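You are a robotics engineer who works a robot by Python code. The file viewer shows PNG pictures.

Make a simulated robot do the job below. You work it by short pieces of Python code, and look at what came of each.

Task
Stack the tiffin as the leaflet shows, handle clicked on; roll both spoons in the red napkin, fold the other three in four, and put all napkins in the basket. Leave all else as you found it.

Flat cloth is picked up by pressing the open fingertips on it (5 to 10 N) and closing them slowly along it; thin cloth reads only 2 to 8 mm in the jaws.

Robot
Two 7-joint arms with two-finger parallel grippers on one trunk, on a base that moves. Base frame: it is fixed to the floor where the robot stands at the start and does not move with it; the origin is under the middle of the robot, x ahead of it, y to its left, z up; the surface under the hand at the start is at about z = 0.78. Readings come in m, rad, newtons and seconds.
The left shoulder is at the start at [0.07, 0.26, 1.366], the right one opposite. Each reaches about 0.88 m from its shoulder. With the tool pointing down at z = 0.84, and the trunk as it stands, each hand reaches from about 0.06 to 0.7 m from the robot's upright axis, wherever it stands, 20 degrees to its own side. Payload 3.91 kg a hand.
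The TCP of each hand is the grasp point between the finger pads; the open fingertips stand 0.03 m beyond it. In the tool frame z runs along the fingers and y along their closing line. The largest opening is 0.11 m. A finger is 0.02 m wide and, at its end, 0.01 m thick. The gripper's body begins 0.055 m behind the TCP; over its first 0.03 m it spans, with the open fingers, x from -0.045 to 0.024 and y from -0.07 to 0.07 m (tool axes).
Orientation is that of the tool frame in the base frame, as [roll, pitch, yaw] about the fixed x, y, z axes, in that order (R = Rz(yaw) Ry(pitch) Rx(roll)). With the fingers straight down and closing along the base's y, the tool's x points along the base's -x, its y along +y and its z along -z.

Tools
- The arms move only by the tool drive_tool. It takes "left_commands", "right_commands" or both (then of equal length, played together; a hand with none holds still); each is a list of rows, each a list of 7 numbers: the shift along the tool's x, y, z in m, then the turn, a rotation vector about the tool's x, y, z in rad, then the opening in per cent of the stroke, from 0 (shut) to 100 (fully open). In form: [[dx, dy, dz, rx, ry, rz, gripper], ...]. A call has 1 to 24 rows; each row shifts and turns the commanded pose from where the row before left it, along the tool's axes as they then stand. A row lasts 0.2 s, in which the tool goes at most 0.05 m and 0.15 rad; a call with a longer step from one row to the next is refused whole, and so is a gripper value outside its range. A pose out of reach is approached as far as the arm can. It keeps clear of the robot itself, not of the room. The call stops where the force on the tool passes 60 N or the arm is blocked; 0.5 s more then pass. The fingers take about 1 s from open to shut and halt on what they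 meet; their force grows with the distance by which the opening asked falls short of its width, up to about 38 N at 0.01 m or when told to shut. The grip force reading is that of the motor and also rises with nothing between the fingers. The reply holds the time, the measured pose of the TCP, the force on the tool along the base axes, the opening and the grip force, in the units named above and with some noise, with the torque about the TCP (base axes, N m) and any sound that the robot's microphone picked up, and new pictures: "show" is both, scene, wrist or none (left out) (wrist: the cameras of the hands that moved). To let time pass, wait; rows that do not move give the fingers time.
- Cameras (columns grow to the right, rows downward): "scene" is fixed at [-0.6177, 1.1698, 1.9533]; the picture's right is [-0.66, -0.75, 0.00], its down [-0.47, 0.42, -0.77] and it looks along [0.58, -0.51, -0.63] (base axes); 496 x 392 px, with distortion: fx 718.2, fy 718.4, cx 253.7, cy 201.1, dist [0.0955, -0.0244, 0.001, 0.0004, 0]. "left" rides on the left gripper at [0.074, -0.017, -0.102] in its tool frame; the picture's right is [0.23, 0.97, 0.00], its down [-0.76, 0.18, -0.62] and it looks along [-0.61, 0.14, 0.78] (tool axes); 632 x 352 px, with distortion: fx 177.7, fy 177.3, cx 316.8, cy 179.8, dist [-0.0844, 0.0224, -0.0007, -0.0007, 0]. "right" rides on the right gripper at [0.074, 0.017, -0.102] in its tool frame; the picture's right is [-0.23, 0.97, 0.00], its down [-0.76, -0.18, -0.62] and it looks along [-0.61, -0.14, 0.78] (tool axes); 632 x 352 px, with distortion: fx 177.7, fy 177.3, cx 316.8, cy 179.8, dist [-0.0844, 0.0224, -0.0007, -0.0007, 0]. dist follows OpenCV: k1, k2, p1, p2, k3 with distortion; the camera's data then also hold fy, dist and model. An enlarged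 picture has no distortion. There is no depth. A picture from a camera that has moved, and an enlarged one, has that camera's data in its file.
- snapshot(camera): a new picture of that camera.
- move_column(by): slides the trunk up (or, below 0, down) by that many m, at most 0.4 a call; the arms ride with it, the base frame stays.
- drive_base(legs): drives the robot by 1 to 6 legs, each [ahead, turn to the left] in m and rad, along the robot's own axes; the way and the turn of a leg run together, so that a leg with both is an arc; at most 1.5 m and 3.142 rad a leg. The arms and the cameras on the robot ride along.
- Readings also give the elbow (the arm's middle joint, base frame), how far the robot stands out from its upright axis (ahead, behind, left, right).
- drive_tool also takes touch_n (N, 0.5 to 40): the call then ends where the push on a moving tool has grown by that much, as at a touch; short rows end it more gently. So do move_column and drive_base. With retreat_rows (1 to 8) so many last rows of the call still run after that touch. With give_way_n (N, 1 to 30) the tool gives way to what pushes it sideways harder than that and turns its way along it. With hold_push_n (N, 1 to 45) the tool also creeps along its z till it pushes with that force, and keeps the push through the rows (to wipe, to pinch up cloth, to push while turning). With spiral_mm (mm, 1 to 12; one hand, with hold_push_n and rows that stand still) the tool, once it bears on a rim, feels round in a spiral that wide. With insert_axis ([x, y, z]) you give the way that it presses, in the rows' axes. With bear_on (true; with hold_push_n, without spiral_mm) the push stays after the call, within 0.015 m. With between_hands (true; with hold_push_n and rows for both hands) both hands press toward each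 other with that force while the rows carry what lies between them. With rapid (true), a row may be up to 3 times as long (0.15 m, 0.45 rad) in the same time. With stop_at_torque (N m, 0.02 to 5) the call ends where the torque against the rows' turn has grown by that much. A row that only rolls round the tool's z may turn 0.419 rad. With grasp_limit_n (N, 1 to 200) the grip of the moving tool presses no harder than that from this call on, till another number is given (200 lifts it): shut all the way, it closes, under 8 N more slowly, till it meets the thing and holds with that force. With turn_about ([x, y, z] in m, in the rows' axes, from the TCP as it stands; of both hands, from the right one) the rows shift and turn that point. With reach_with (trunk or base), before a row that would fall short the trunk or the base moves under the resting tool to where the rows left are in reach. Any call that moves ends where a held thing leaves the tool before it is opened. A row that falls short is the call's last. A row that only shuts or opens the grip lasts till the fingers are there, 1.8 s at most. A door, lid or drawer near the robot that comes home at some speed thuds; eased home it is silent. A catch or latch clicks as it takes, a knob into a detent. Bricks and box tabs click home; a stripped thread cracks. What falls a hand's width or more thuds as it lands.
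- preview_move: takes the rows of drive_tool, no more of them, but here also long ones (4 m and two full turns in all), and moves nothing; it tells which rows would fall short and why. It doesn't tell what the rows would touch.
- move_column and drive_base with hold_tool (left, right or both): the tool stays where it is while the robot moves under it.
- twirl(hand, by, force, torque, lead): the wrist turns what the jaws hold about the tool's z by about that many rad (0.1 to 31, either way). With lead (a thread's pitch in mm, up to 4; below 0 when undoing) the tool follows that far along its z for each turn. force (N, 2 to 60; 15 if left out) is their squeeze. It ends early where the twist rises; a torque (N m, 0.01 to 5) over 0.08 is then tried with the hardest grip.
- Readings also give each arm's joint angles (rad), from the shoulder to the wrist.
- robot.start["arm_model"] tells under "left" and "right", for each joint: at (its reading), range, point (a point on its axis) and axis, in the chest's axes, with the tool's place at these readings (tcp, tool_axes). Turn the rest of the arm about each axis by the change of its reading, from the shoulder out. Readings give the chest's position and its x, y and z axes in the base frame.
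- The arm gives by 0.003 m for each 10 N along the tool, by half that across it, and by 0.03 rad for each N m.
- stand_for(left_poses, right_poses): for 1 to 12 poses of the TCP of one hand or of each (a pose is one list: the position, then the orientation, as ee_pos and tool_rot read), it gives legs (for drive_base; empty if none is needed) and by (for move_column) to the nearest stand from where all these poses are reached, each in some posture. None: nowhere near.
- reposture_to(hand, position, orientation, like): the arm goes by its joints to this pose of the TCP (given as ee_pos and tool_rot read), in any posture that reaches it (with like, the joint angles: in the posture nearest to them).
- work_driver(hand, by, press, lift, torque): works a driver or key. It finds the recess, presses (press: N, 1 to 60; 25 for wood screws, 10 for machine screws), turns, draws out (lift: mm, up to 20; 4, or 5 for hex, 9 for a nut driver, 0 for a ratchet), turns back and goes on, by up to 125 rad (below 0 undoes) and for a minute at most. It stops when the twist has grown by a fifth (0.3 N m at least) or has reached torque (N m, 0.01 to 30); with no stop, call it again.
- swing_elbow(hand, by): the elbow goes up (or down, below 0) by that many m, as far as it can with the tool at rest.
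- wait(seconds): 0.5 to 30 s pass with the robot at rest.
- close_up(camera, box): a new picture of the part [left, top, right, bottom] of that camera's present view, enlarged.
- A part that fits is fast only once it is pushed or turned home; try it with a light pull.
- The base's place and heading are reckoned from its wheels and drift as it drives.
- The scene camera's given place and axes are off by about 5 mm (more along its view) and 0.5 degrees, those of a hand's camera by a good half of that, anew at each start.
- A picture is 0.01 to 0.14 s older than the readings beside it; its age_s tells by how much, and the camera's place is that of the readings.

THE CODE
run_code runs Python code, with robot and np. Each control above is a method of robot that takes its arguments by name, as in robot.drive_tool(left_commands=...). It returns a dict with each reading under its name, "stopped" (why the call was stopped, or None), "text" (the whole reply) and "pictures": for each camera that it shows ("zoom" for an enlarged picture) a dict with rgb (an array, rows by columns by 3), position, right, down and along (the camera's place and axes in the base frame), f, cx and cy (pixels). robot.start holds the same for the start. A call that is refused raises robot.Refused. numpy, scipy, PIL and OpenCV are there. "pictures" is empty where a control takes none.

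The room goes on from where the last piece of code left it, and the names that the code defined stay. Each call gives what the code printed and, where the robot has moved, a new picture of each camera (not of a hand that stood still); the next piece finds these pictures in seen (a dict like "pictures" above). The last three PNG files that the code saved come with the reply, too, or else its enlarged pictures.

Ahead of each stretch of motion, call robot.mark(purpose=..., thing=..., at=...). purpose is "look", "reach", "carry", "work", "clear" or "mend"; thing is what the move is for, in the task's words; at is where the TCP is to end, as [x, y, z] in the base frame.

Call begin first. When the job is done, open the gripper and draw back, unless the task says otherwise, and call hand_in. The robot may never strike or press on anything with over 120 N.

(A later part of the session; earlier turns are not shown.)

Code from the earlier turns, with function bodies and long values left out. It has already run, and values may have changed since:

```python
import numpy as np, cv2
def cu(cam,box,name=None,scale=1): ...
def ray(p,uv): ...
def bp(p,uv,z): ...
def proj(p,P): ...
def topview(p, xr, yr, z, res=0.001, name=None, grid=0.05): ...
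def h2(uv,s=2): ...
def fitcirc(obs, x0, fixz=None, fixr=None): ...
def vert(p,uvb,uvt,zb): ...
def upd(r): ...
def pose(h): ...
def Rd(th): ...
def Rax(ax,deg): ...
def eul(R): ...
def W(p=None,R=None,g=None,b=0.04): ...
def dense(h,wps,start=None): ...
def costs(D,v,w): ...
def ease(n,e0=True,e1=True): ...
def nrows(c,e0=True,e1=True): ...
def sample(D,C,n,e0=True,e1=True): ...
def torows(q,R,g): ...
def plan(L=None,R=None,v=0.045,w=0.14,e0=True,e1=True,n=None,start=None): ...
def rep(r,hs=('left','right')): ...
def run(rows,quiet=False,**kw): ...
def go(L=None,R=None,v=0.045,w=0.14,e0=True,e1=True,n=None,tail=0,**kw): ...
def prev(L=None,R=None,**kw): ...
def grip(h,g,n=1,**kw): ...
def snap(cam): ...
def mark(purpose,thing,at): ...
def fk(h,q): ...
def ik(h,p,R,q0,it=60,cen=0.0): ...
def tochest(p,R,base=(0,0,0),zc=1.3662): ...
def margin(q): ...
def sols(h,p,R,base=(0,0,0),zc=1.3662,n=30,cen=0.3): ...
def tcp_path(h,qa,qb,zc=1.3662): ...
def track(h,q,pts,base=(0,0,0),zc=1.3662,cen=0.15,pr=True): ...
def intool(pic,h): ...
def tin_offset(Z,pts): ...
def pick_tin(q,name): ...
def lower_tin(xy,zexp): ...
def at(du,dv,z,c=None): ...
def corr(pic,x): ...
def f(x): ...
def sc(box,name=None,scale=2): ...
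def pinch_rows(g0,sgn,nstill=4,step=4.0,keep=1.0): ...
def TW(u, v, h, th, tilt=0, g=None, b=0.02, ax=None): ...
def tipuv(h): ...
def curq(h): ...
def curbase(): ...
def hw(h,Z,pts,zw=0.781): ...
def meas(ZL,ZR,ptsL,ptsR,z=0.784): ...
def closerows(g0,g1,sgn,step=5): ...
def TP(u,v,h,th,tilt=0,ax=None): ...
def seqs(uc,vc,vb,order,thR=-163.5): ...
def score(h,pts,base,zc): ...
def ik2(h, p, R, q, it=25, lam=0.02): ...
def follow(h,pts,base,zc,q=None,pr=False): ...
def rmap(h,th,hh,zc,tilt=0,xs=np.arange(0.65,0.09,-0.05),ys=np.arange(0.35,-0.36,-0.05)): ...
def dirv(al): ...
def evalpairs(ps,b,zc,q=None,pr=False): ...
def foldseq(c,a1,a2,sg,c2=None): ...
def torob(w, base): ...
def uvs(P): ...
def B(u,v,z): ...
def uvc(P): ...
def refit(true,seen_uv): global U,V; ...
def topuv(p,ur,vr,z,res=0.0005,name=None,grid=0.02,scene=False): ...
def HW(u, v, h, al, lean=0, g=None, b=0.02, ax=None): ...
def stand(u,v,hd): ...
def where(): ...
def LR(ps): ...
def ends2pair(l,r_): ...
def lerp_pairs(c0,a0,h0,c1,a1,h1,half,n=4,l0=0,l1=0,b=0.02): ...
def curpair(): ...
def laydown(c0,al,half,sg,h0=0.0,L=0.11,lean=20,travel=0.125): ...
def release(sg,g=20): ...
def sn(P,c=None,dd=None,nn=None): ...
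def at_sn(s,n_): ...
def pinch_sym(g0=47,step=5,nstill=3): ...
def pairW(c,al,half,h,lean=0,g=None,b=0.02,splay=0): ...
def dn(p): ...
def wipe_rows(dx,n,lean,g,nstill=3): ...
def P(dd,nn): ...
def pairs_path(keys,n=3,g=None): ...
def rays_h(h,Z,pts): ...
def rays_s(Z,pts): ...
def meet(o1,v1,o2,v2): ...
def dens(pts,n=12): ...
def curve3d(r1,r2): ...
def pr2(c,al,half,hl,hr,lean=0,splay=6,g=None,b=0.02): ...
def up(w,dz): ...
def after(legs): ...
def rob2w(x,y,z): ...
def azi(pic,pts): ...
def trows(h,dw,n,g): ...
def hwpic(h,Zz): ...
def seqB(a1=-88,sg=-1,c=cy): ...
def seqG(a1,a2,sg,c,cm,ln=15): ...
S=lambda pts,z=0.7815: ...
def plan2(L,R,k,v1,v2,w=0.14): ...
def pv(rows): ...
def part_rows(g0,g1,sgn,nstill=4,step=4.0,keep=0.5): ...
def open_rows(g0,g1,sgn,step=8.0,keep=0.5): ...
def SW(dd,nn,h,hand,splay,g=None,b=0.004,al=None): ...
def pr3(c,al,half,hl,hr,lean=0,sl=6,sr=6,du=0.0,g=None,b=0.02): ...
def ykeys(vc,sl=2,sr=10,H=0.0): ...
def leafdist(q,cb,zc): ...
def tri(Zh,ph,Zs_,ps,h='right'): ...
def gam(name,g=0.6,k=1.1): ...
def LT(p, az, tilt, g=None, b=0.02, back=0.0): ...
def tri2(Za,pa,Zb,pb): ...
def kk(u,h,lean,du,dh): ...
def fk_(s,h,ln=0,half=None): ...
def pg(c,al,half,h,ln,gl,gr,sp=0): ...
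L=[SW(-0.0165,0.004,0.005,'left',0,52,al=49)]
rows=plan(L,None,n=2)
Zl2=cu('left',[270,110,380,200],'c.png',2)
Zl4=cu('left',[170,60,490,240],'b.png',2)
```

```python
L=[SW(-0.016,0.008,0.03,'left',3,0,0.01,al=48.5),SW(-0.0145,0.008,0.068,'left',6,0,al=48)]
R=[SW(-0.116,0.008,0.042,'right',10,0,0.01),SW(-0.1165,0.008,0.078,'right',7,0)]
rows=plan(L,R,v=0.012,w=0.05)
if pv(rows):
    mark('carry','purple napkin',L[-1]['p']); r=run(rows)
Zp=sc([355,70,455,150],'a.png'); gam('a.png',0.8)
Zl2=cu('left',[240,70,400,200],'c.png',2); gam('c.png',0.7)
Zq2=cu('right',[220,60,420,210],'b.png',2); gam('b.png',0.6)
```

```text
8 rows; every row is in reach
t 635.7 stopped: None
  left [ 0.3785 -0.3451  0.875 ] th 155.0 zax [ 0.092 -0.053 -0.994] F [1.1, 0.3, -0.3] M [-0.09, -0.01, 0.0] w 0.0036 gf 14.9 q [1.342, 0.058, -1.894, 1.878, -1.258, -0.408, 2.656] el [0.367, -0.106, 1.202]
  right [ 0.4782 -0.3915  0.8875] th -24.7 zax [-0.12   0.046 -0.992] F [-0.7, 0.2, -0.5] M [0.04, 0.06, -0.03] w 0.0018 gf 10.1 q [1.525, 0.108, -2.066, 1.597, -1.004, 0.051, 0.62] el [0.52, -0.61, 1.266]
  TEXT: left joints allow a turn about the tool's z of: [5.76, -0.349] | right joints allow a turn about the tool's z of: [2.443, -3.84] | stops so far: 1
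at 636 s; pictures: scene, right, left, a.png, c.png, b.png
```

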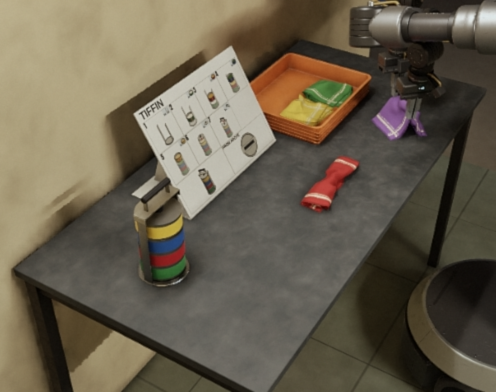

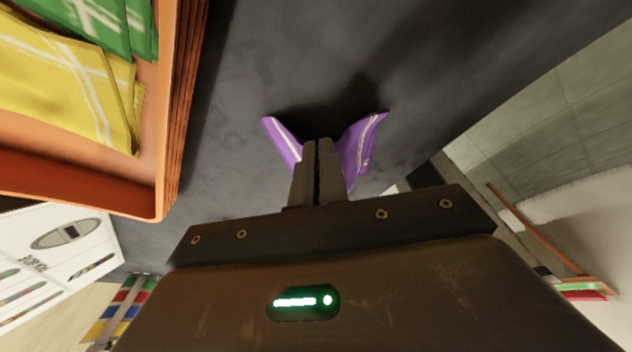

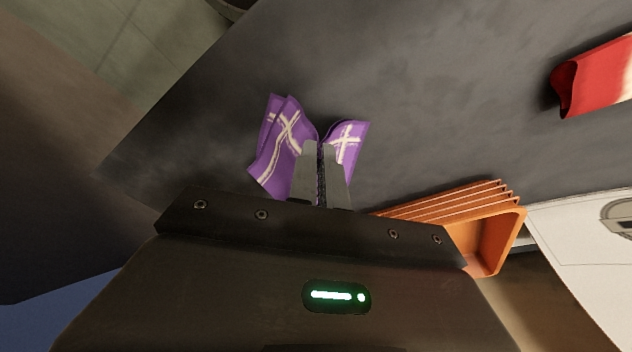

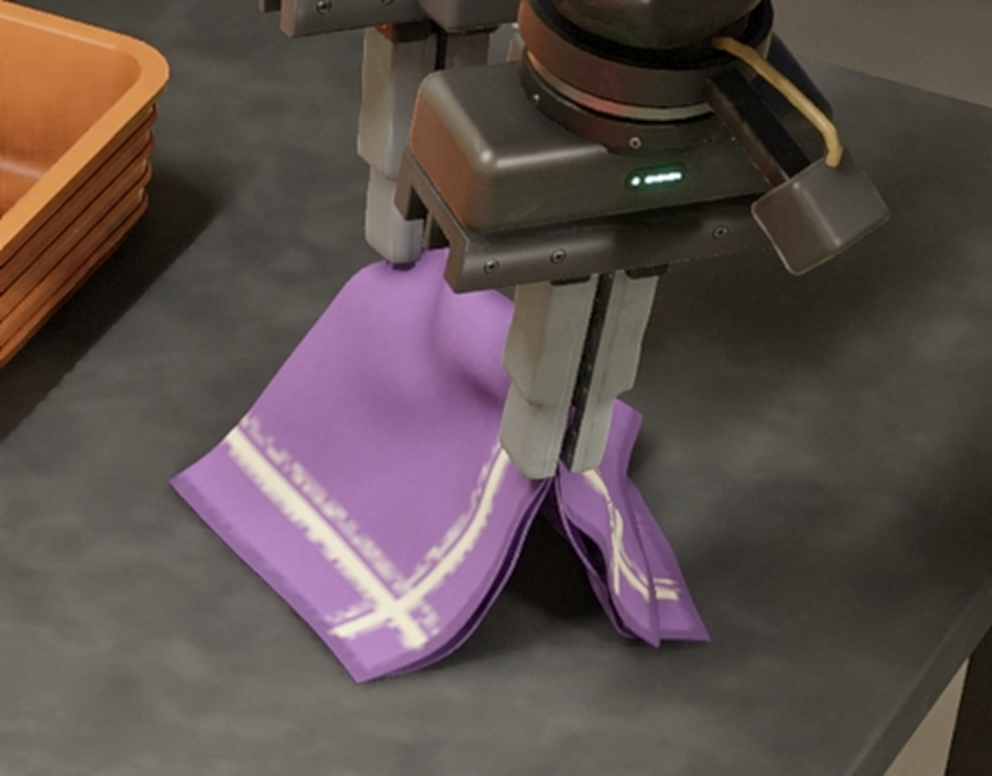

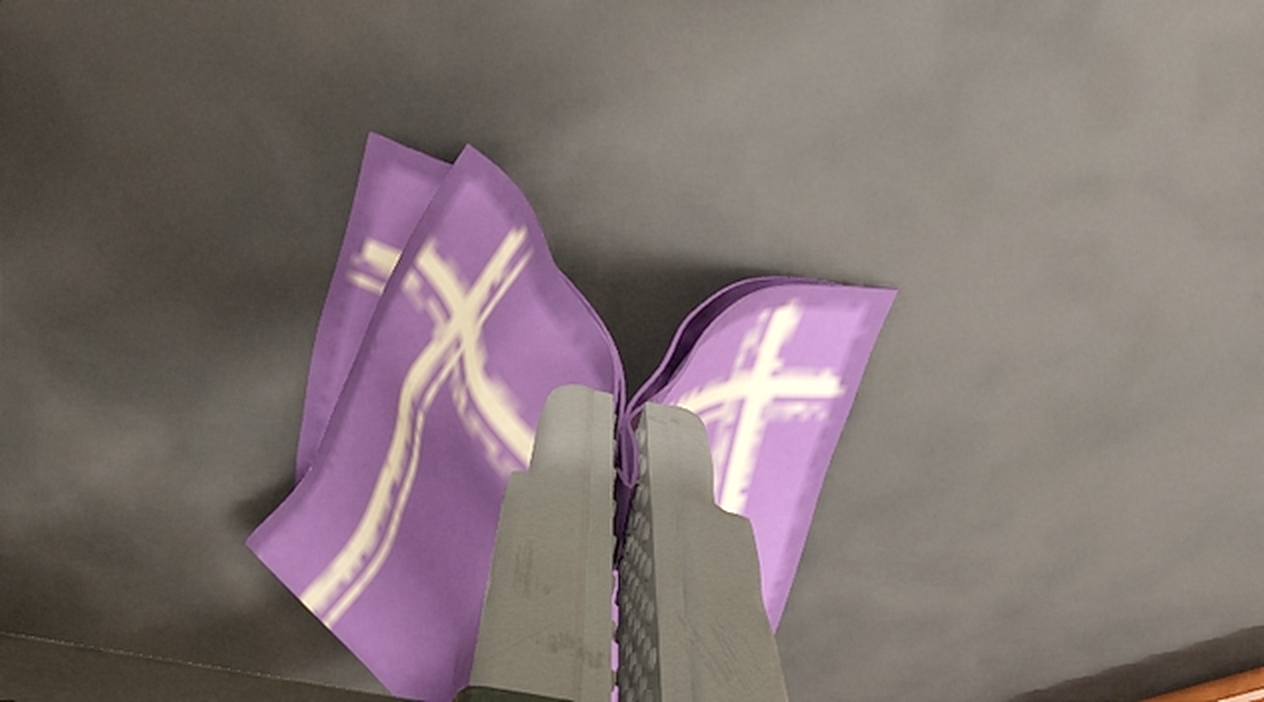

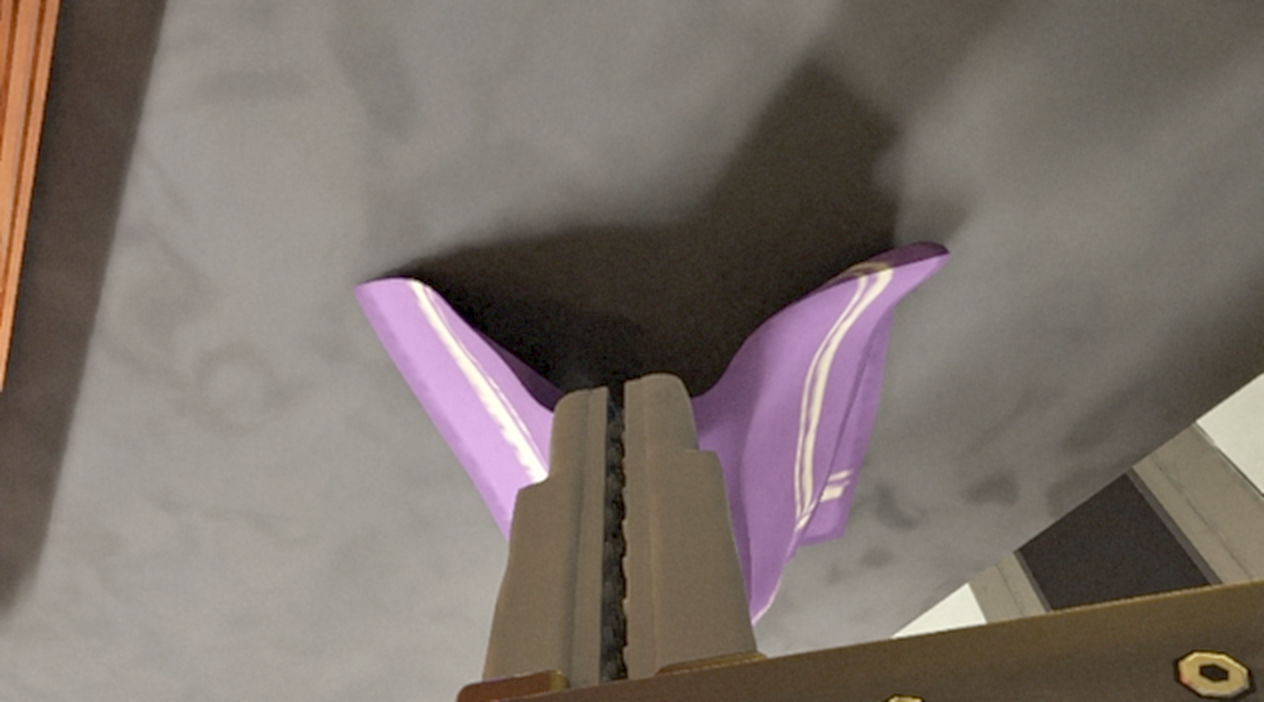

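```python
legs=[[0.235,0.0]]; bs=stand(*after(legs)); print(after(legs))
vc=-0.392; hp=0.050
K0=pr3((0.445,vc),0,hp,0.118,0.130,0,3,11,g=0)
pre=(torob(K0[0],bs),torob(K0[1],bs))
cc=P(-0.0655,0.008)
m1=pr3(cc,47,hp,0.112,0.124,0,6,8,g=0); m2=pr3((0.28,-0.44),26,hp,0.122,0.134,0,5,9,g=0)
cb,zc=curbase(); print(evalpairs([m1,m2,pre],cb,zc,{h:curq(h) for h in ('left','right')}))
rows=plan([m1[0],m2[0],pre[0]],[m1[1],m2[1],pre[1]],v=0.022,w=0.10)
if pv(rows):
    mark('carry','purple napkin',K0[1]['p']); r=run(rows)
    if not r['stopped']:
        r=upd(robot.drive_base(legs=legs)); rep(r); print(where())
Zs=sc([280,50,385,140],'a.png')
Zr=cu('right',[60,0,420,240],'b.png',2)
Zl=cu('left',[260,0,620,240],'c.png',2)
```

```text
(np.float64(0.13392128624010255), np.float64(-0.4510818805723059), np.float64(-1.483))
[[0.21 0.35 0.15]
 [0.45 0.45 0.35]]
13 rows; every row is in reach
t 639.4 stopped: None
  left [ 0.2799 -0.27    0.9279] th 107.4 zax [ 0.017 -0.051 -0.999] F [0.0, 0.8, -0.2] M [-0.09, -0.02, 0.02] w 0.0036 gf 14.4 q [1.545, 0.188, -2.059, 2.365, -1.182, -0.393, 2.131] el [0.362, -0.054, 1.274]
  right [ 0.3115 -0.3715  0.9391] th -73.0 zax [-0.051  0.186 -0.981] F [0.2, 0.0, -0.6] M [0.02, 0.03, -0.02] w 0.0018 gf 9.7 q [1.499, -0.024, -1.906, 2.157, -1.159, -0.349, 2.093] el [0.504, -0.56, 1.261]
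  TEXT: left joints allow a turn about the tool's z of: [5.061, -0.873] | right joints allow a turn about the tool's z of: [0.873, -3.142] | stops so far: 1
t 641.4 stopped: None
  left [ 0.4995 -0.2087  0.9288] th 107.5 zax [ 0.02  -0.05  -0.999] F [-0.1, 0.7, -0.1] M [-0.07, -0.02, 0.02] w 0.0036 gf 14.4 q [1.545, 0.187, -2.059, 2.365, -1.182, -0.393, 2.133] el [0.583, 0.008, 1.274]
  right [ 0.5311 -0.3096  0.9395] th -72.8 zax [-0.051  0.186 -0.981] F [0.0, -0.3, -0.2] M [0.05, 0.0, -0.02] w 0.0018 gf 9.5 q [1.499, -0.026, -1.908, 2.157, -1.159, -0.349, 2.094] el [0.726, -0.496, 1.261]
  TEXT: stops so far: 1
[ 0.127 -0.452 -1.317  1.298]
at 643 s; pictures: scene, right, left, a.png, b.png, c.png
```

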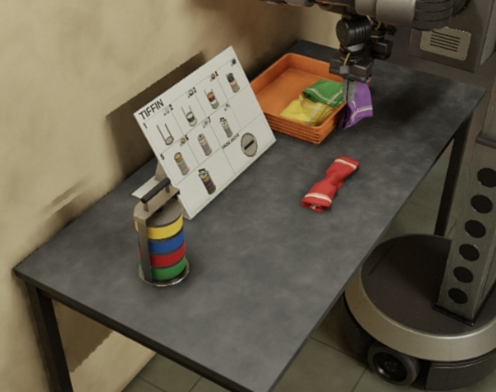

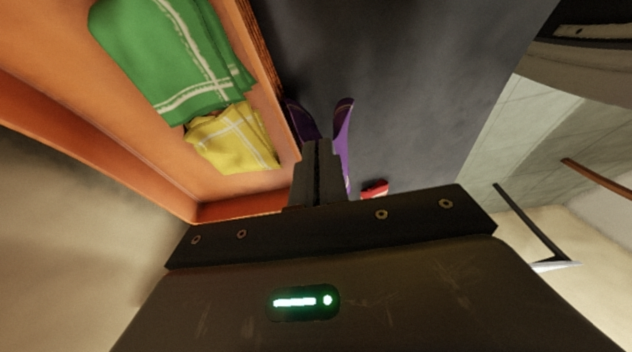

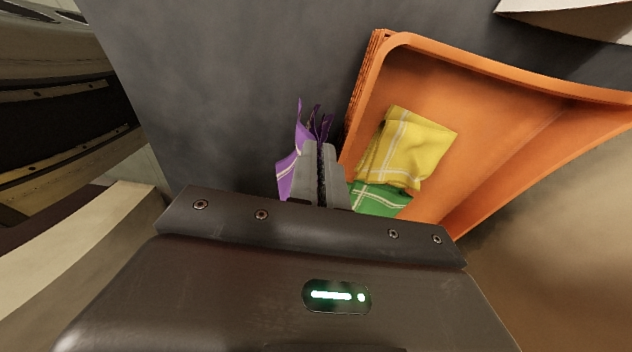

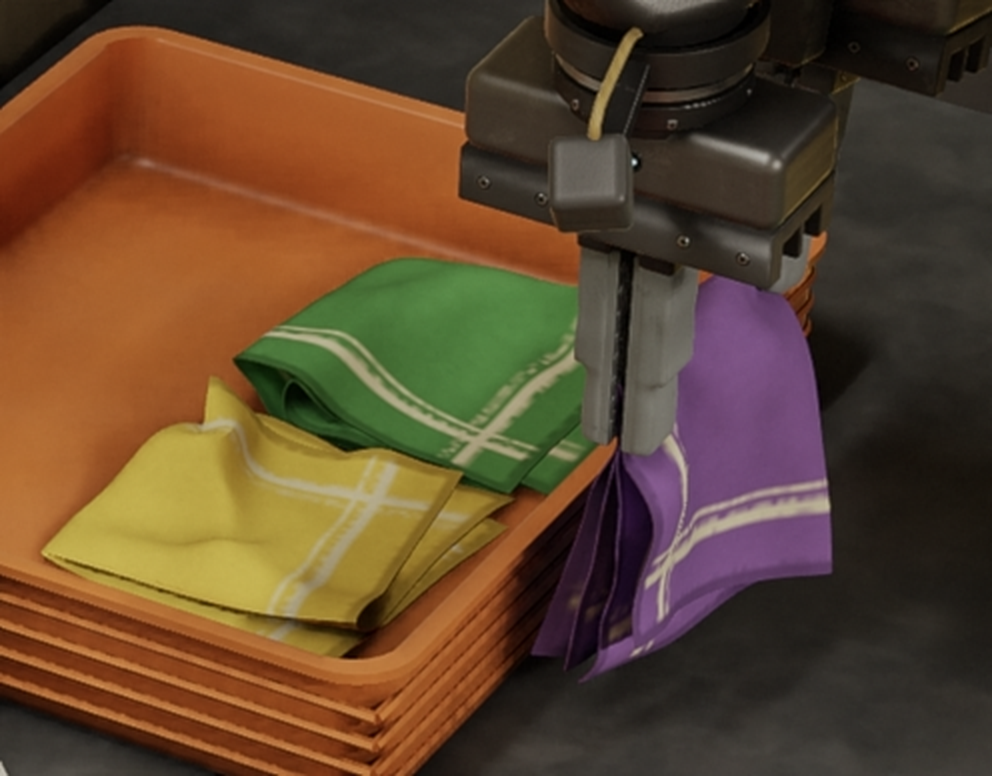

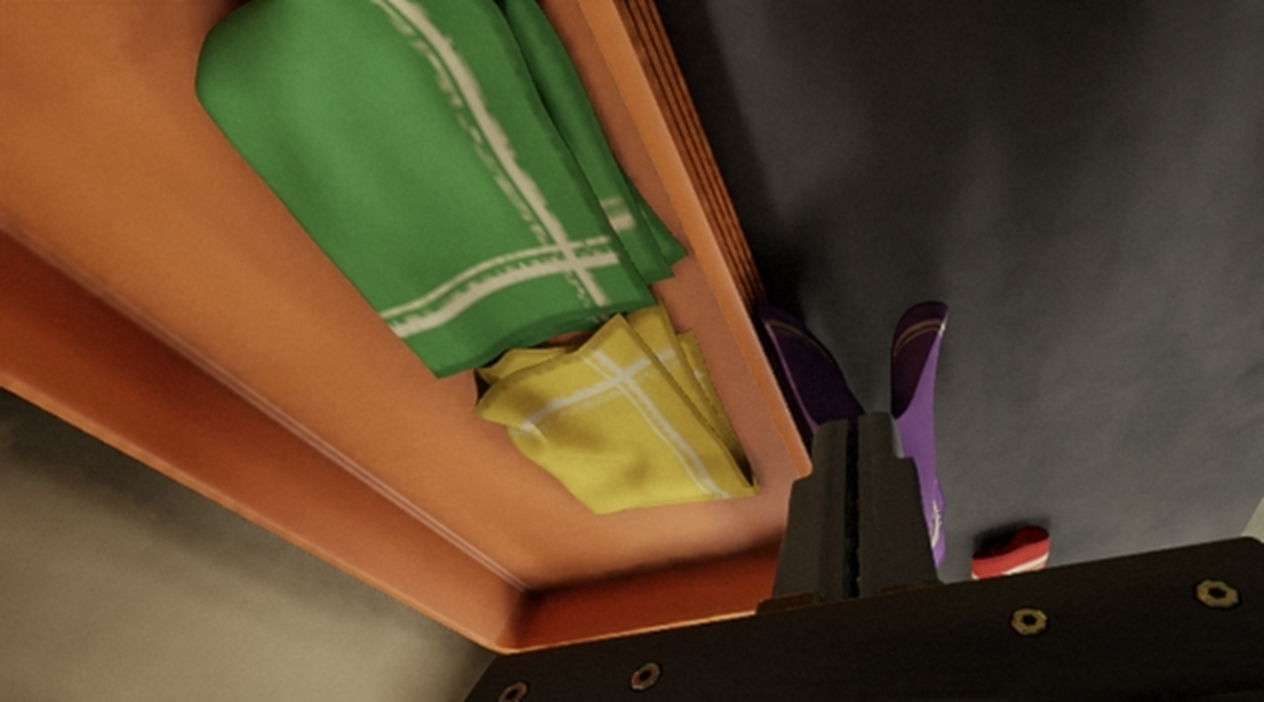

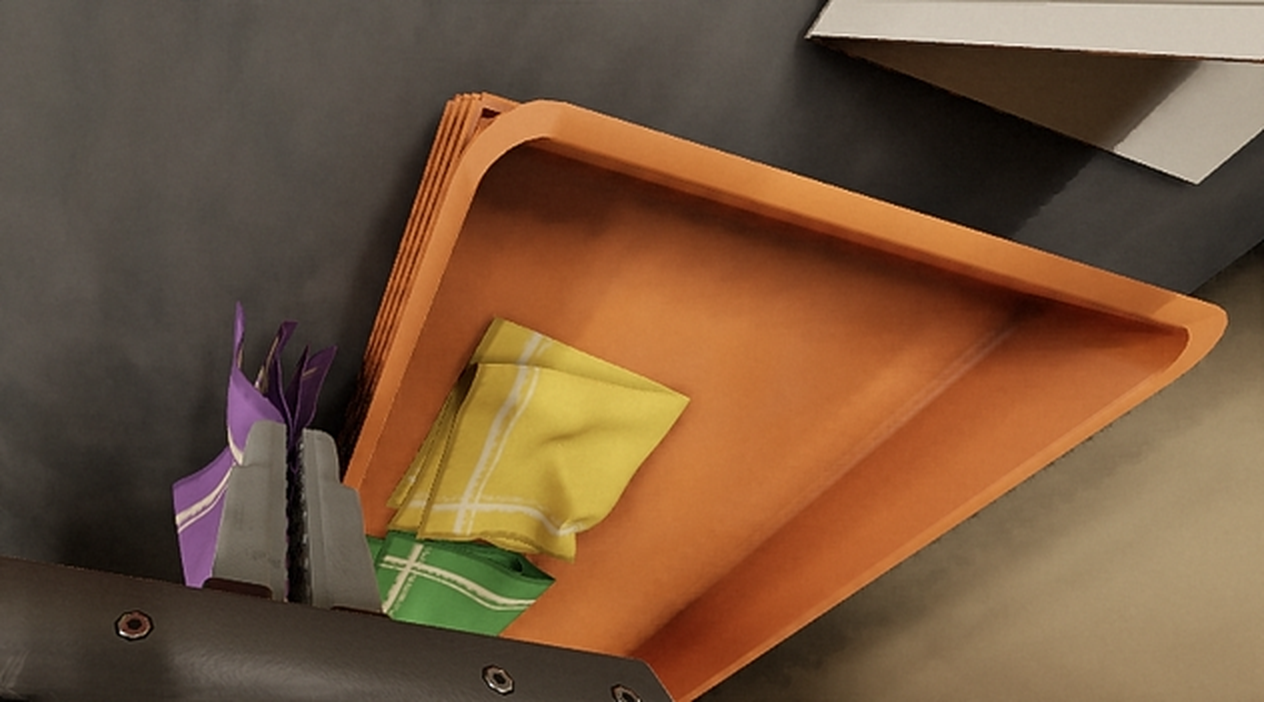

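```python
print('leaflet',hw('left',Zl,[(806,38)],0.781))
X=tri2(Zl,[(573,560),(416,537),(691,398),(557,580),(405,568),(467,515),(478,365)],Zr,[(474,414),(621,313),(596,513),(440,378),(570,258),(622,375),(756,493)])
tri(Zr,[(474,414),(621,313),(596,513),(440,378),(570,258),(622,375),(656,305),(674,276),(689,257)],Zs,[(212,374),(463,471),(41,552),(234,358),(478,443),(368,497),(514,489),(545,492),(560,480)])
print('far wall/rim',hw('left',Zl,[(1185,330),(1000,460),(800,590)],0.84),hw('left',Zl,[(1010,335),(850,465)],0.787))
print('table far edge',hw('left',Zl,[(1260,243),(1190,287)],0.78))
```

```text
leaflet [[ 0.5925 -0.2036  0.781 ]]
[ 0.6449 -0.4311  0.0287] -0.001
[ 0.5518 -0.453   0.008 ] 0.0001
[ 0.6539 -0.327   0.0058] -0.0003
[ 0.6476 -0.4517  0.0261] 0.0007
[ 0.5568 -0.4813  0.0098] -0.0026
[ 0.5706 -0.424   0.0121] 0.0039
[ 0.5277 -0.3322  0.0228] -0.0003
[ 0.6417 -0.4335  0.0345] 0.003
[ 0.5498 -0.4548  0.0137] 0.0019
[ 0.6519 -0.3302  0.0105] 0.0032
[ 0.6437 -0.4535  0.031 ] 0.0023
[ 0.5579 -0.4813  0.0101] -0.0003
[ 0.5709 -0.4237  0.0113] 0.0036
[ 0.5303 -0.4546  0.0136] -0.0006
[ 0.5195 -0.4628  0.0101] 0.0042
[ 0.5124 -0.4681  0.0123] 0.0124
far wall/rim [[ 0.7561 -0.2467  0.84  ]
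 [ 0.7572 -0.305   0.84  ]
 [ 0.7508 -0.3966  0.84  ]] [[ 0.7749 -0.2632  0.787 ]
 [ 0.7738 -0.3401  0.787 ]]
table far edge [[ 0.8432 -0.2084  0.78  ]
 [ 0.8392 -0.2277  0.78  ]]
at 643 s; pictures: none, as the robot has not moved
```

```python
vc=-0.386
K=[pr3((u_,vc),0,hp,hl,hr,ln,2,12,du,g=0) for u_,hl,hr,ln,du in [(0.485,0.112,0.124,3,0),(0.52,0.098,0.109,7,0.002),(0.55,0.078,0.087,12,0.005),(0.585,0.050,0.056,18,0.009),(0.620,0.030,0.036,25,0.012)]]
cb,zc=curbase(); q=curq('left')
print(evalpairs(K,cb,zc,{h:curq(h) for h in ('left','right')}))
for k in K[-2:]:
    m,q=follow('left',[(k[0]['p'],k[0]['R'])],cb,zc,q); print(leafdist(q,cb,zc))
rows=plan([k[0] for k in K],[k[1] for k in K],v=0.014,w=0.06)
if pv(rows):
    mark('carry','purple napkin',K[-1][0]['p']); r=run(rows)
Zs=sc([265,60,355,140],'a.png')
Zr=cu('right',[200,30,480,230],'b.png',2)
Zl=cu('left',[160,30,440,230],'c.png',2)
```

```text
[[0.33 0.45 0.45 0.43 0.34]
 [0.44 0.46 0.44 0.36 0.12]]
[0.142 0.137 0.093]
[0.115 0.125 0.058]
19 rows; every row is in reach
t 647.5 stopped: None
  left [ 0.6849 -0.1449  0.8358] th 108.2 zax [-0.394 -0.163 -0.904] F [-0.3, 0.7, 0.2] M [-0.07, -0.07, 0.06] w 0.0036 gf 14.9 q [1.396, 0.049, -2.208, 0.998, -1.122, 0.579, 1.026] el [0.591, -0.041, 1.215]
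  right [ 0.7286 -0.2442  0.8422] th -77.9 zax [-0.453  0.076 -0.888] F [0.3, -0.2, -0.4] M [0.04, 0.05, -0.04] w 0.0018 gf 10.0 q [1.319, -0.293, -2.3, 0.552, -1.035, 0.866, 1.049] el [0.666, -0.417, 1.19]
  TEXT: left joints allow a turn about the tool's z of: [4.189, -2.094] | right joints allow a turn about the tool's z of: [0.349, -3.142] | stops so far: 1
at 648 s; pictures: scene, right, left, a.png, b.png, c.png
```

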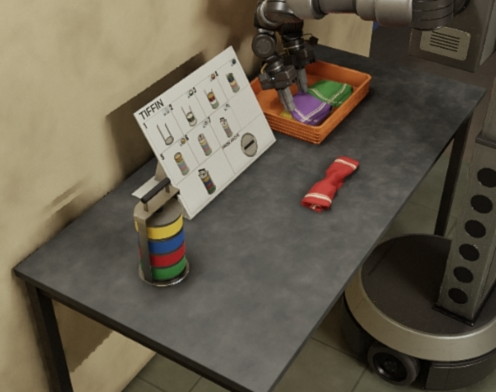

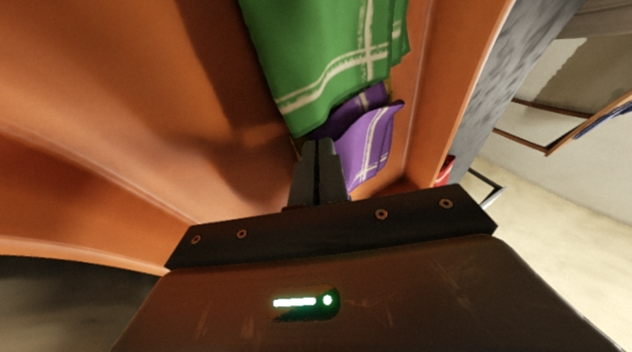

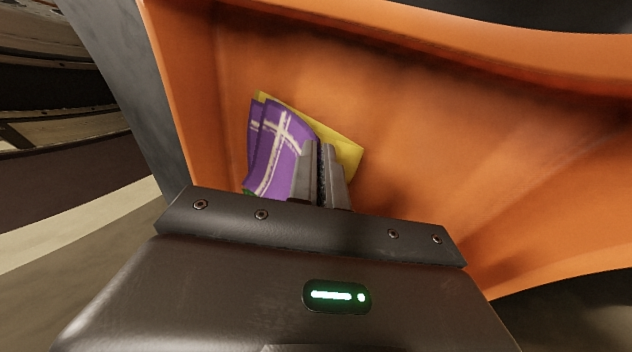

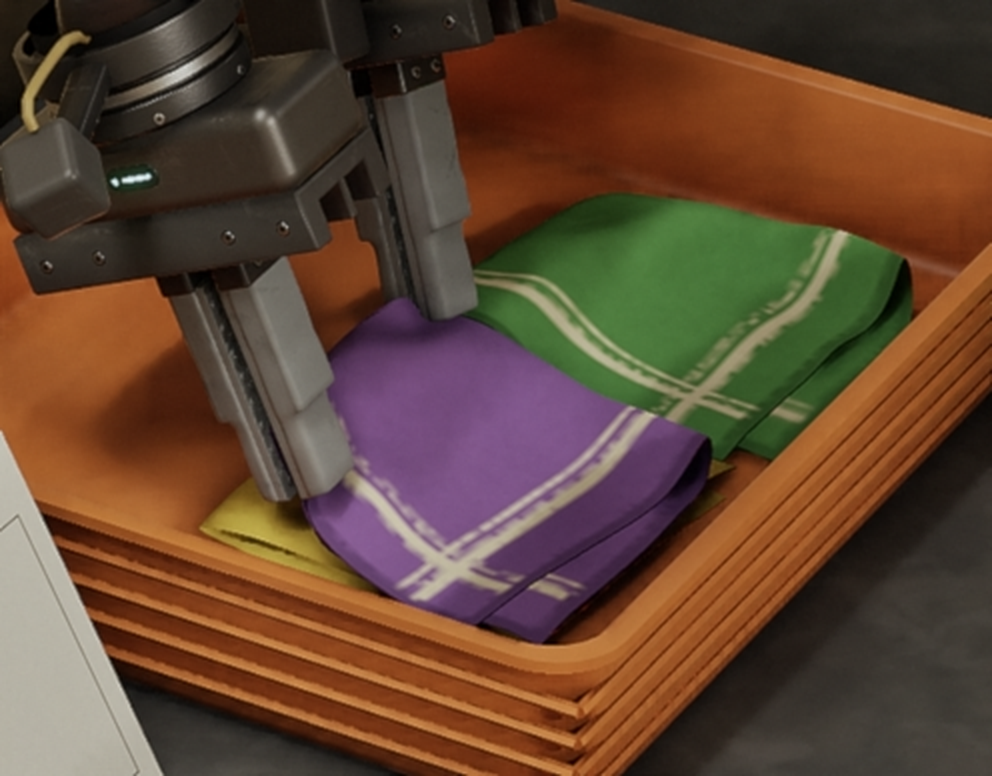

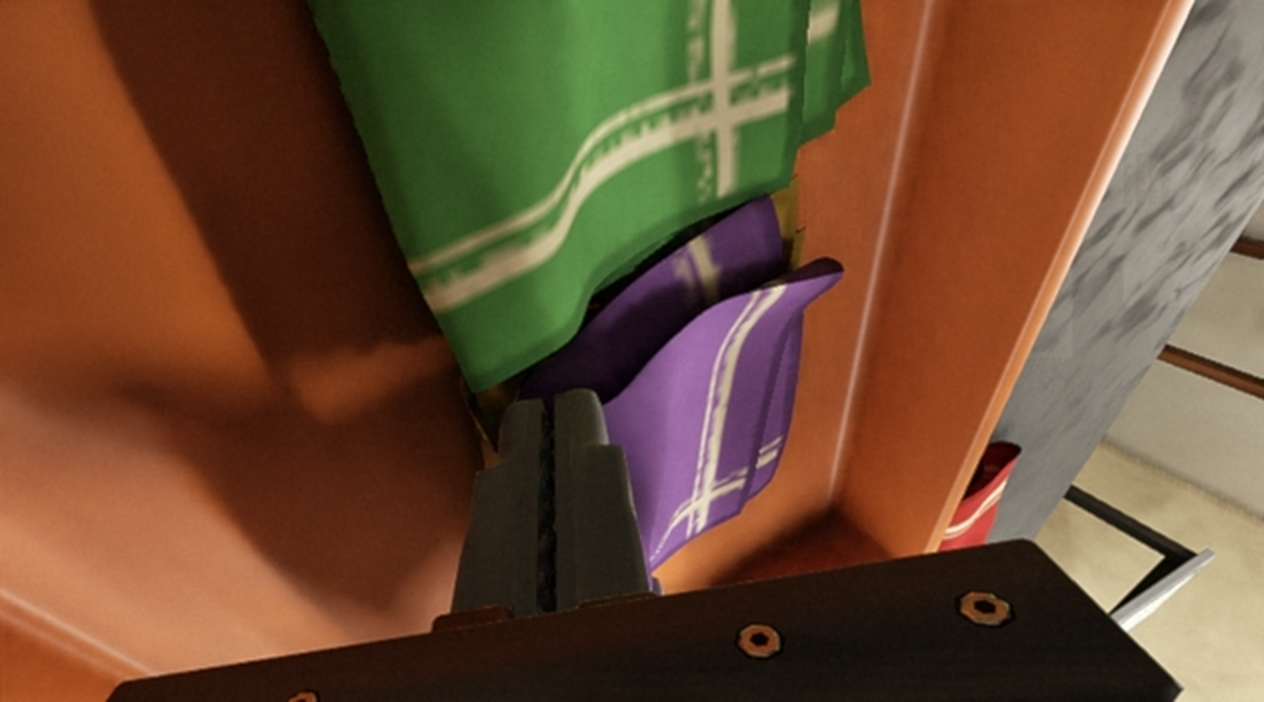

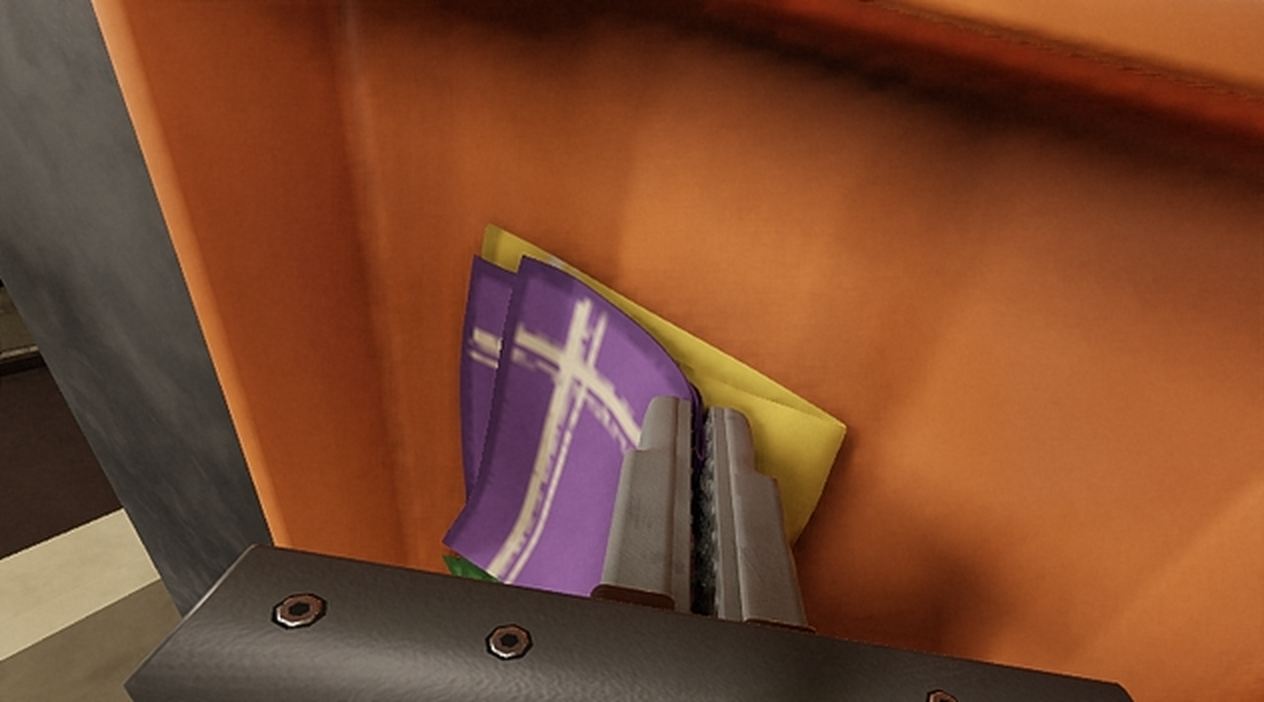

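```python
e1=pr3((0.642,vc),0,hp+0.001,0.058,0.064,20,2,12,0.008,g=20)
e2=pr3((0.635,vc-0.010),0,0.058,0.11,0.115,6,2,10,0.005,g=30)
mark('clear','purple napkin',e2[0]['p'])
r=run(release(+1,20),quiet=True)
rows=plan([e1[0],e2[0]],[e1[1],e2[1]],v=0.015,w=0.08)
if pv(rows): r=run(rows)
Zs=sc([275,65,365,140],'a.png')
Zr=cu('right',[240,0,470,190],'b.png',2)
Zl=cu('left',[180,40,420,220],'c.png',2)
```

```text
8 rows; every row is in reach
t 651.0 stopped: None
  left [ 0.6889 -0.1455  0.9197] th 107.2 zax [-0.085 -0.061 -0.995] F [0.2, 0.6, -0.3] M [-0.06, 0.01, 0.0] w 0.0335 gf 0.0 q [1.59, 0.253, -2.046, 1.588, -1.089, 0.115, 1.356] el [0.574, 0.031, 1.291]
  right [ 0.7314 -0.2615  0.9252] th -74.1 zax [-0.155  0.137 -0.978] F [0.7, -0.1, -0.9] M [0.02, 0.1, -0.02] w 0.0335 gf 0.0 q [1.536, 0.028, -1.957, 1.361, -1.037, 0.19, 1.356] el [0.735, -0.516, 1.274]
  TEXT: left joints allow a turn about the tool's z of: [4.538, -1.745] | right joints allow a turn about the tool's z of: [1.745, -4.712] | stops so far: 1
at 651 s; pictures: scene, right, left, a.png, b.png, c.png
```

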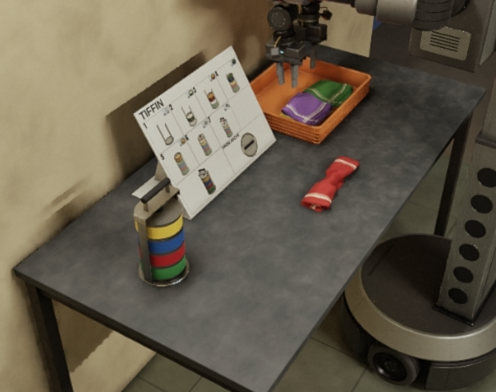

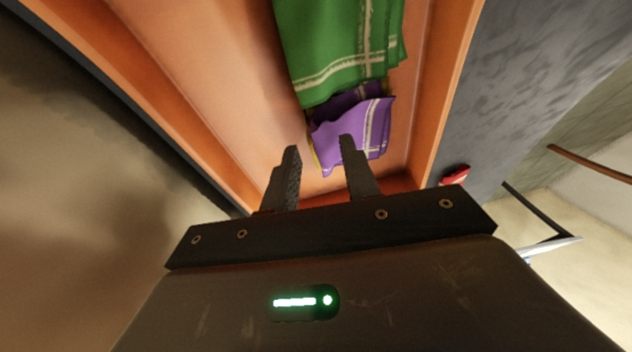

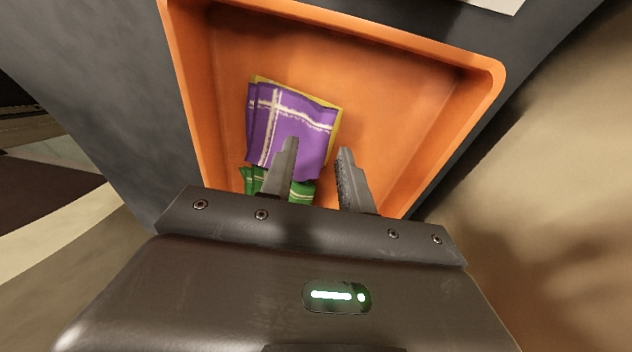

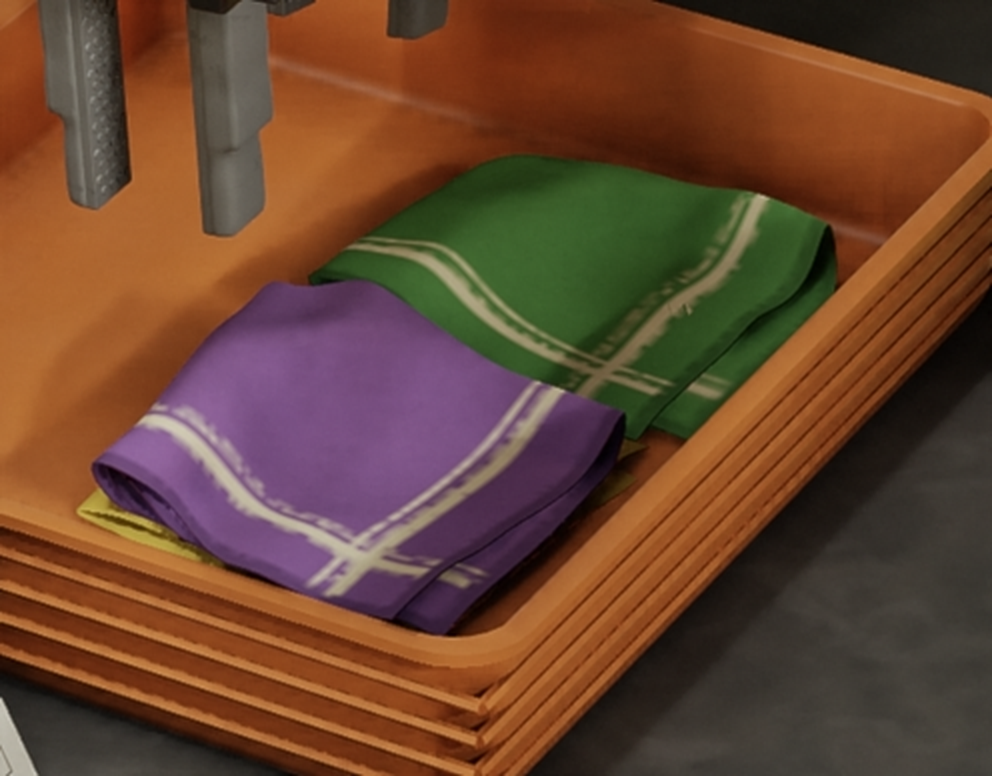

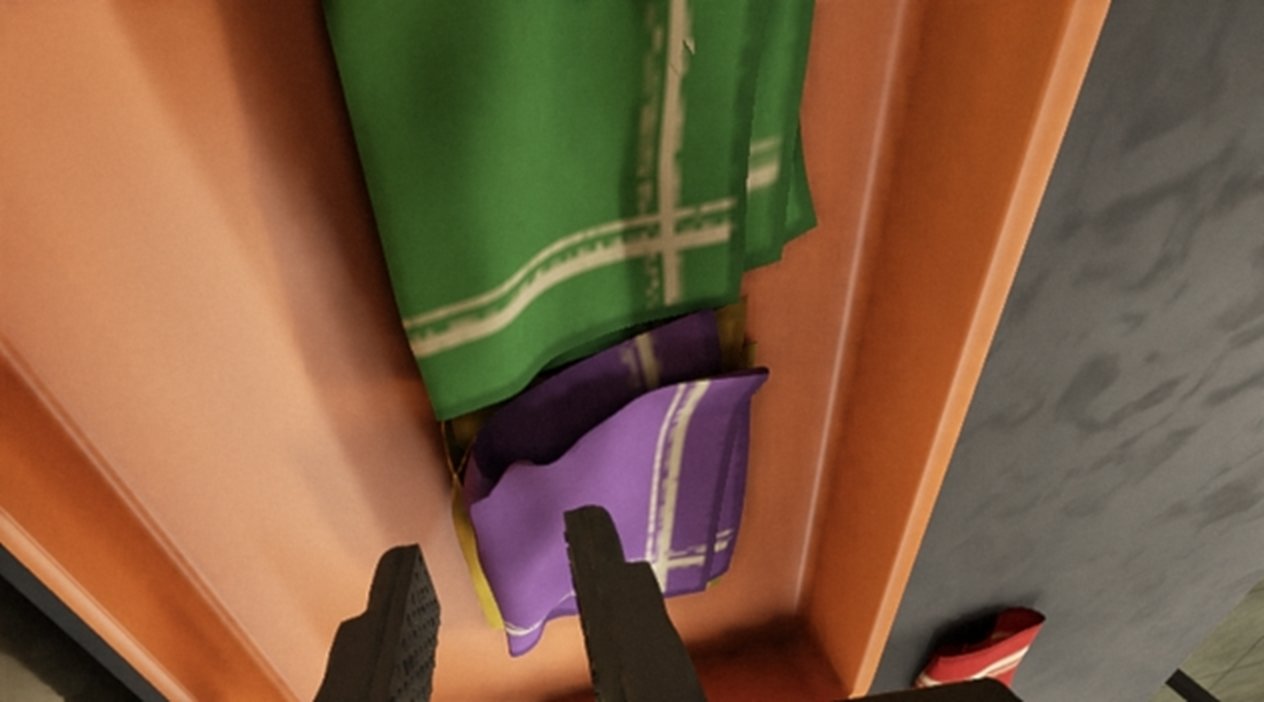

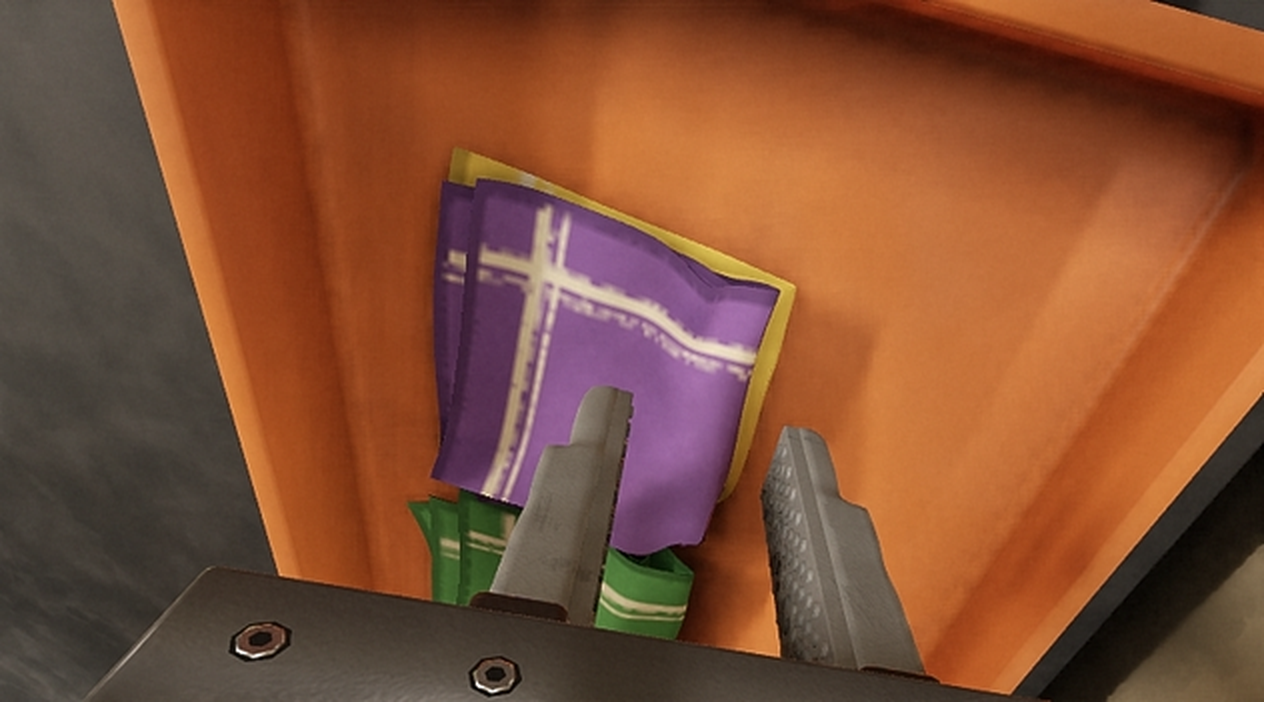

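```python
X=tri2(Zl,[(432,478),(700,543),(640,555),(780,292),(478,180),(442,183),(541,275)],Zr,[(768,372),(470,503),(550,463),(512,655),(706,588),(725,570),(660,565)])
tri(Zr,[(768,372),(470,503),(550,463),(512,655)],Zs,[(622,412),(272,283),(370,282),(92,467)])
print('lower fold corner',hw('right',Zr,[(716,312)],0.795))
print('green',hw('right',Zr,[(741,303),(781,260),(817,226)],0.788),hw('left',Zl,[(407,502),(430,496)],0.788))
```

```text
[ 0.5318 -0.4342  0.0249] 0.001
[ 0.6468 -0.4237  0.0365] -0.0001
[ 0.6201 -0.4336  0.0419] 0.0087
[ 0.649  -0.3247  0.0245] 0.0001
[ 0.5445 -0.3204  0.0102] 0.0013
[ 0.5322 -0.3252  0.0063] -0.0009
[ 0.5678 -0.3447  0.0108] 0.0003
[ 0.532  -0.4368  0.0288] -0.0028
[ 0.6454 -0.4279  0.042 ] -0.0027
[ 0.6161 -0.4367  0.0467] -0.0006
[ 0.6485 -0.3287  0.0281] -0.0006
lower fold corner [[ 0.5472 -0.4557  0.795 ]]
green [[ 0.5353 -0.4532  0.788 ]
 [ 0.5224 -0.4632  0.788 ]
 [ 0.5113 -0.4702  0.788 ]] [[ 0.5122 -0.4652  0.788 ]
 [ 0.5233 -0.4583  0.788 ]]
at 651 s; pictures: none, as the robot has not moved
```

```python
cb,zc=curbase(); q=curq('left')
Wl=[HW(0.50,-0.30,0.13,90),HW(0.38,-0.15,0.08,90),HW(0.367,-0.12,0.003,90),HW(0.385,-0.135,0.06,90),HW(0.43,-0.22,0.11,90),HW(0.47,-0.38,0.115,90),HW(0.60,-0.405,0.11,90,-10),HW(0.675,-0.405,0.06,90,-15),HW(0.685,-0.405,0.035,90,-15),HW(0.715,-0.405,0.01,90,0)]
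print(follow('left',[(w['p'],w['R']) for w in Wl],cb,zc,q,True)[0].round(2))
for hd,z_ in [(-1.3,1.26),(-10,1.298),(-15,1.298),(-20,1.298)]:
    print(hd,z_,follow('left',[(w['p'],w['R']) for w in Wl],stand(0.127,-0.452,hd),z_,q)[0].round(2))
Zs2=sc([285,140,375,225],'a.png')
```

```text
left [ 0.5  -0.3   0.94] [ 1.68  0.31 -2.16  2.25 -1.06 -0.25  1.87] e 0.0000 el [0.44 0.35 0.02]
left [ 0.38 -0.15  0.89] [ 1.56  0.7  -2.55  2.5  -0.84 -0.73  1.54] e 0.0051 el [ 0.37  0.49 -0.03]
left [ 0.367 -0.12   0.813] [ 1.07  1.   -2.09  2.29 -0.93 -0.79  1.12] e 0.0000 el [ 0.26  0.56 -0.12]
left [ 0.385 -0.135  0.87 ] [ 1.32  0.9  -2.19  2.45 -1.1  -0.71  1.44] e 0.0001 el [ 0.31  0.54 -0.08]
left [ 0.43 -0.22  0.92] [ 1.58  0.5  -2.24  2.49 -1.12 -0.51  1.89] e 0.0001 el [ 0.41  0.42 -0.02]
left [ 0.47  -0.38   0.925] [ 1.65  0.04 -2.15  2.19 -1.05 -0.25  2.08] e 0.0000 el [0.45 0.25 0.01]
left [ 0.605 -0.405  0.92 ] [ 1.63  0.05 -2.13  1.55 -1.03  0.24  1.52] e 0.0000 el [0.45 0.25 0.  ]
left [ 0.683 -0.405  0.869] [ 1.45 -0.13 -2.22  0.84 -1.12  0.55  1.08] e 0.0001 el [ 0.44  0.19 -0.06]
left [ 0.693 -0.405  0.844] [ 1.37 -0.21 -2.31  0.62 -1.12  0.64  0.98] e 0.0002 el [ 0.42  0.16 -0.09]
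left [ 0.715 -0.405  0.82 ] [ 1.34 -0.08 -2.1   0.85 -1.04  0.15  1.06] e 0.0000 el [ 0.43  0.2  -0.1 ]
[ 0.26 -0.05  0.22  0.06  0.03  0.33  0.44  0.27  0.19  0.32]
-1.3 1.26 [ 0.21 -0.26  0.1  -0.1  -0.11  0.27  0.44  0.3   0.24  0.35]
-10 1.298 [ 0.13 -0.18  0.18  0.02 -0.17  0.2   0.44  0.4   0.39  0.45]
-15 1.298 [ 0.06 -0.24  0.16 -0.06 -0.3   0.13  0.44  0.42  0.42  0.45]
-20 1.298 [-0.04 -0.28  0.16 -0.08 -0.42  0.05  0.44  0.43  0.44  0.45]
at 651 s; pictures: a.png
```

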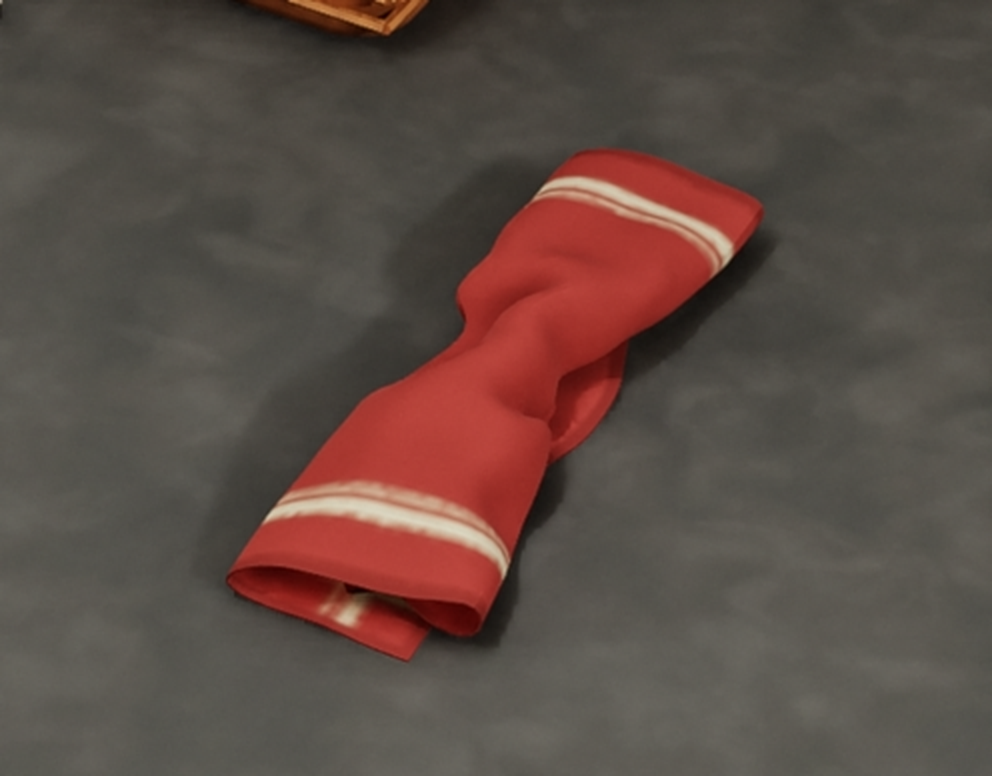

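```python
Zl=cu('left',[300,0,560,230],'c.png',2)
Zs=sc([235,40,345,130],'a.png')
print(uvs(bp(Zs2,h2([(226,580),(481,634),(575,155),(763,207)]),0.79)).round(4))
print(uvs(bp(Zs2,h2([(408,660),(552,460),(600,425),(622,380),(626,345)]),0.782)).round(4))
print(uvs(bp(Zs2,h2([(463,335),(553,395)]),0.792)).round(4))
```

```text
[[ 0.3917  0.0128  0.79  ]
 [ 0.3196 -0.0042  0.79  ]
 [ 0.4013 -0.2264  0.79  ]
 [ 0.3406 -0.2324  0.79  ]]
[[ 0.3356  0.008   0.782 ]
 [ 0.3426 -0.0954  0.782 ]
 [ 0.3382 -0.1179  0.782 ]
 [ 0.3424 -0.141   0.782 ]
 [ 0.3491 -0.1571  0.782 ]]
[[ 0.3869 -0.1234  0.792 ]
 [ 0.3512 -0.1114  0.792 ]]
at 651 s; pictures: c.png, a.png
```

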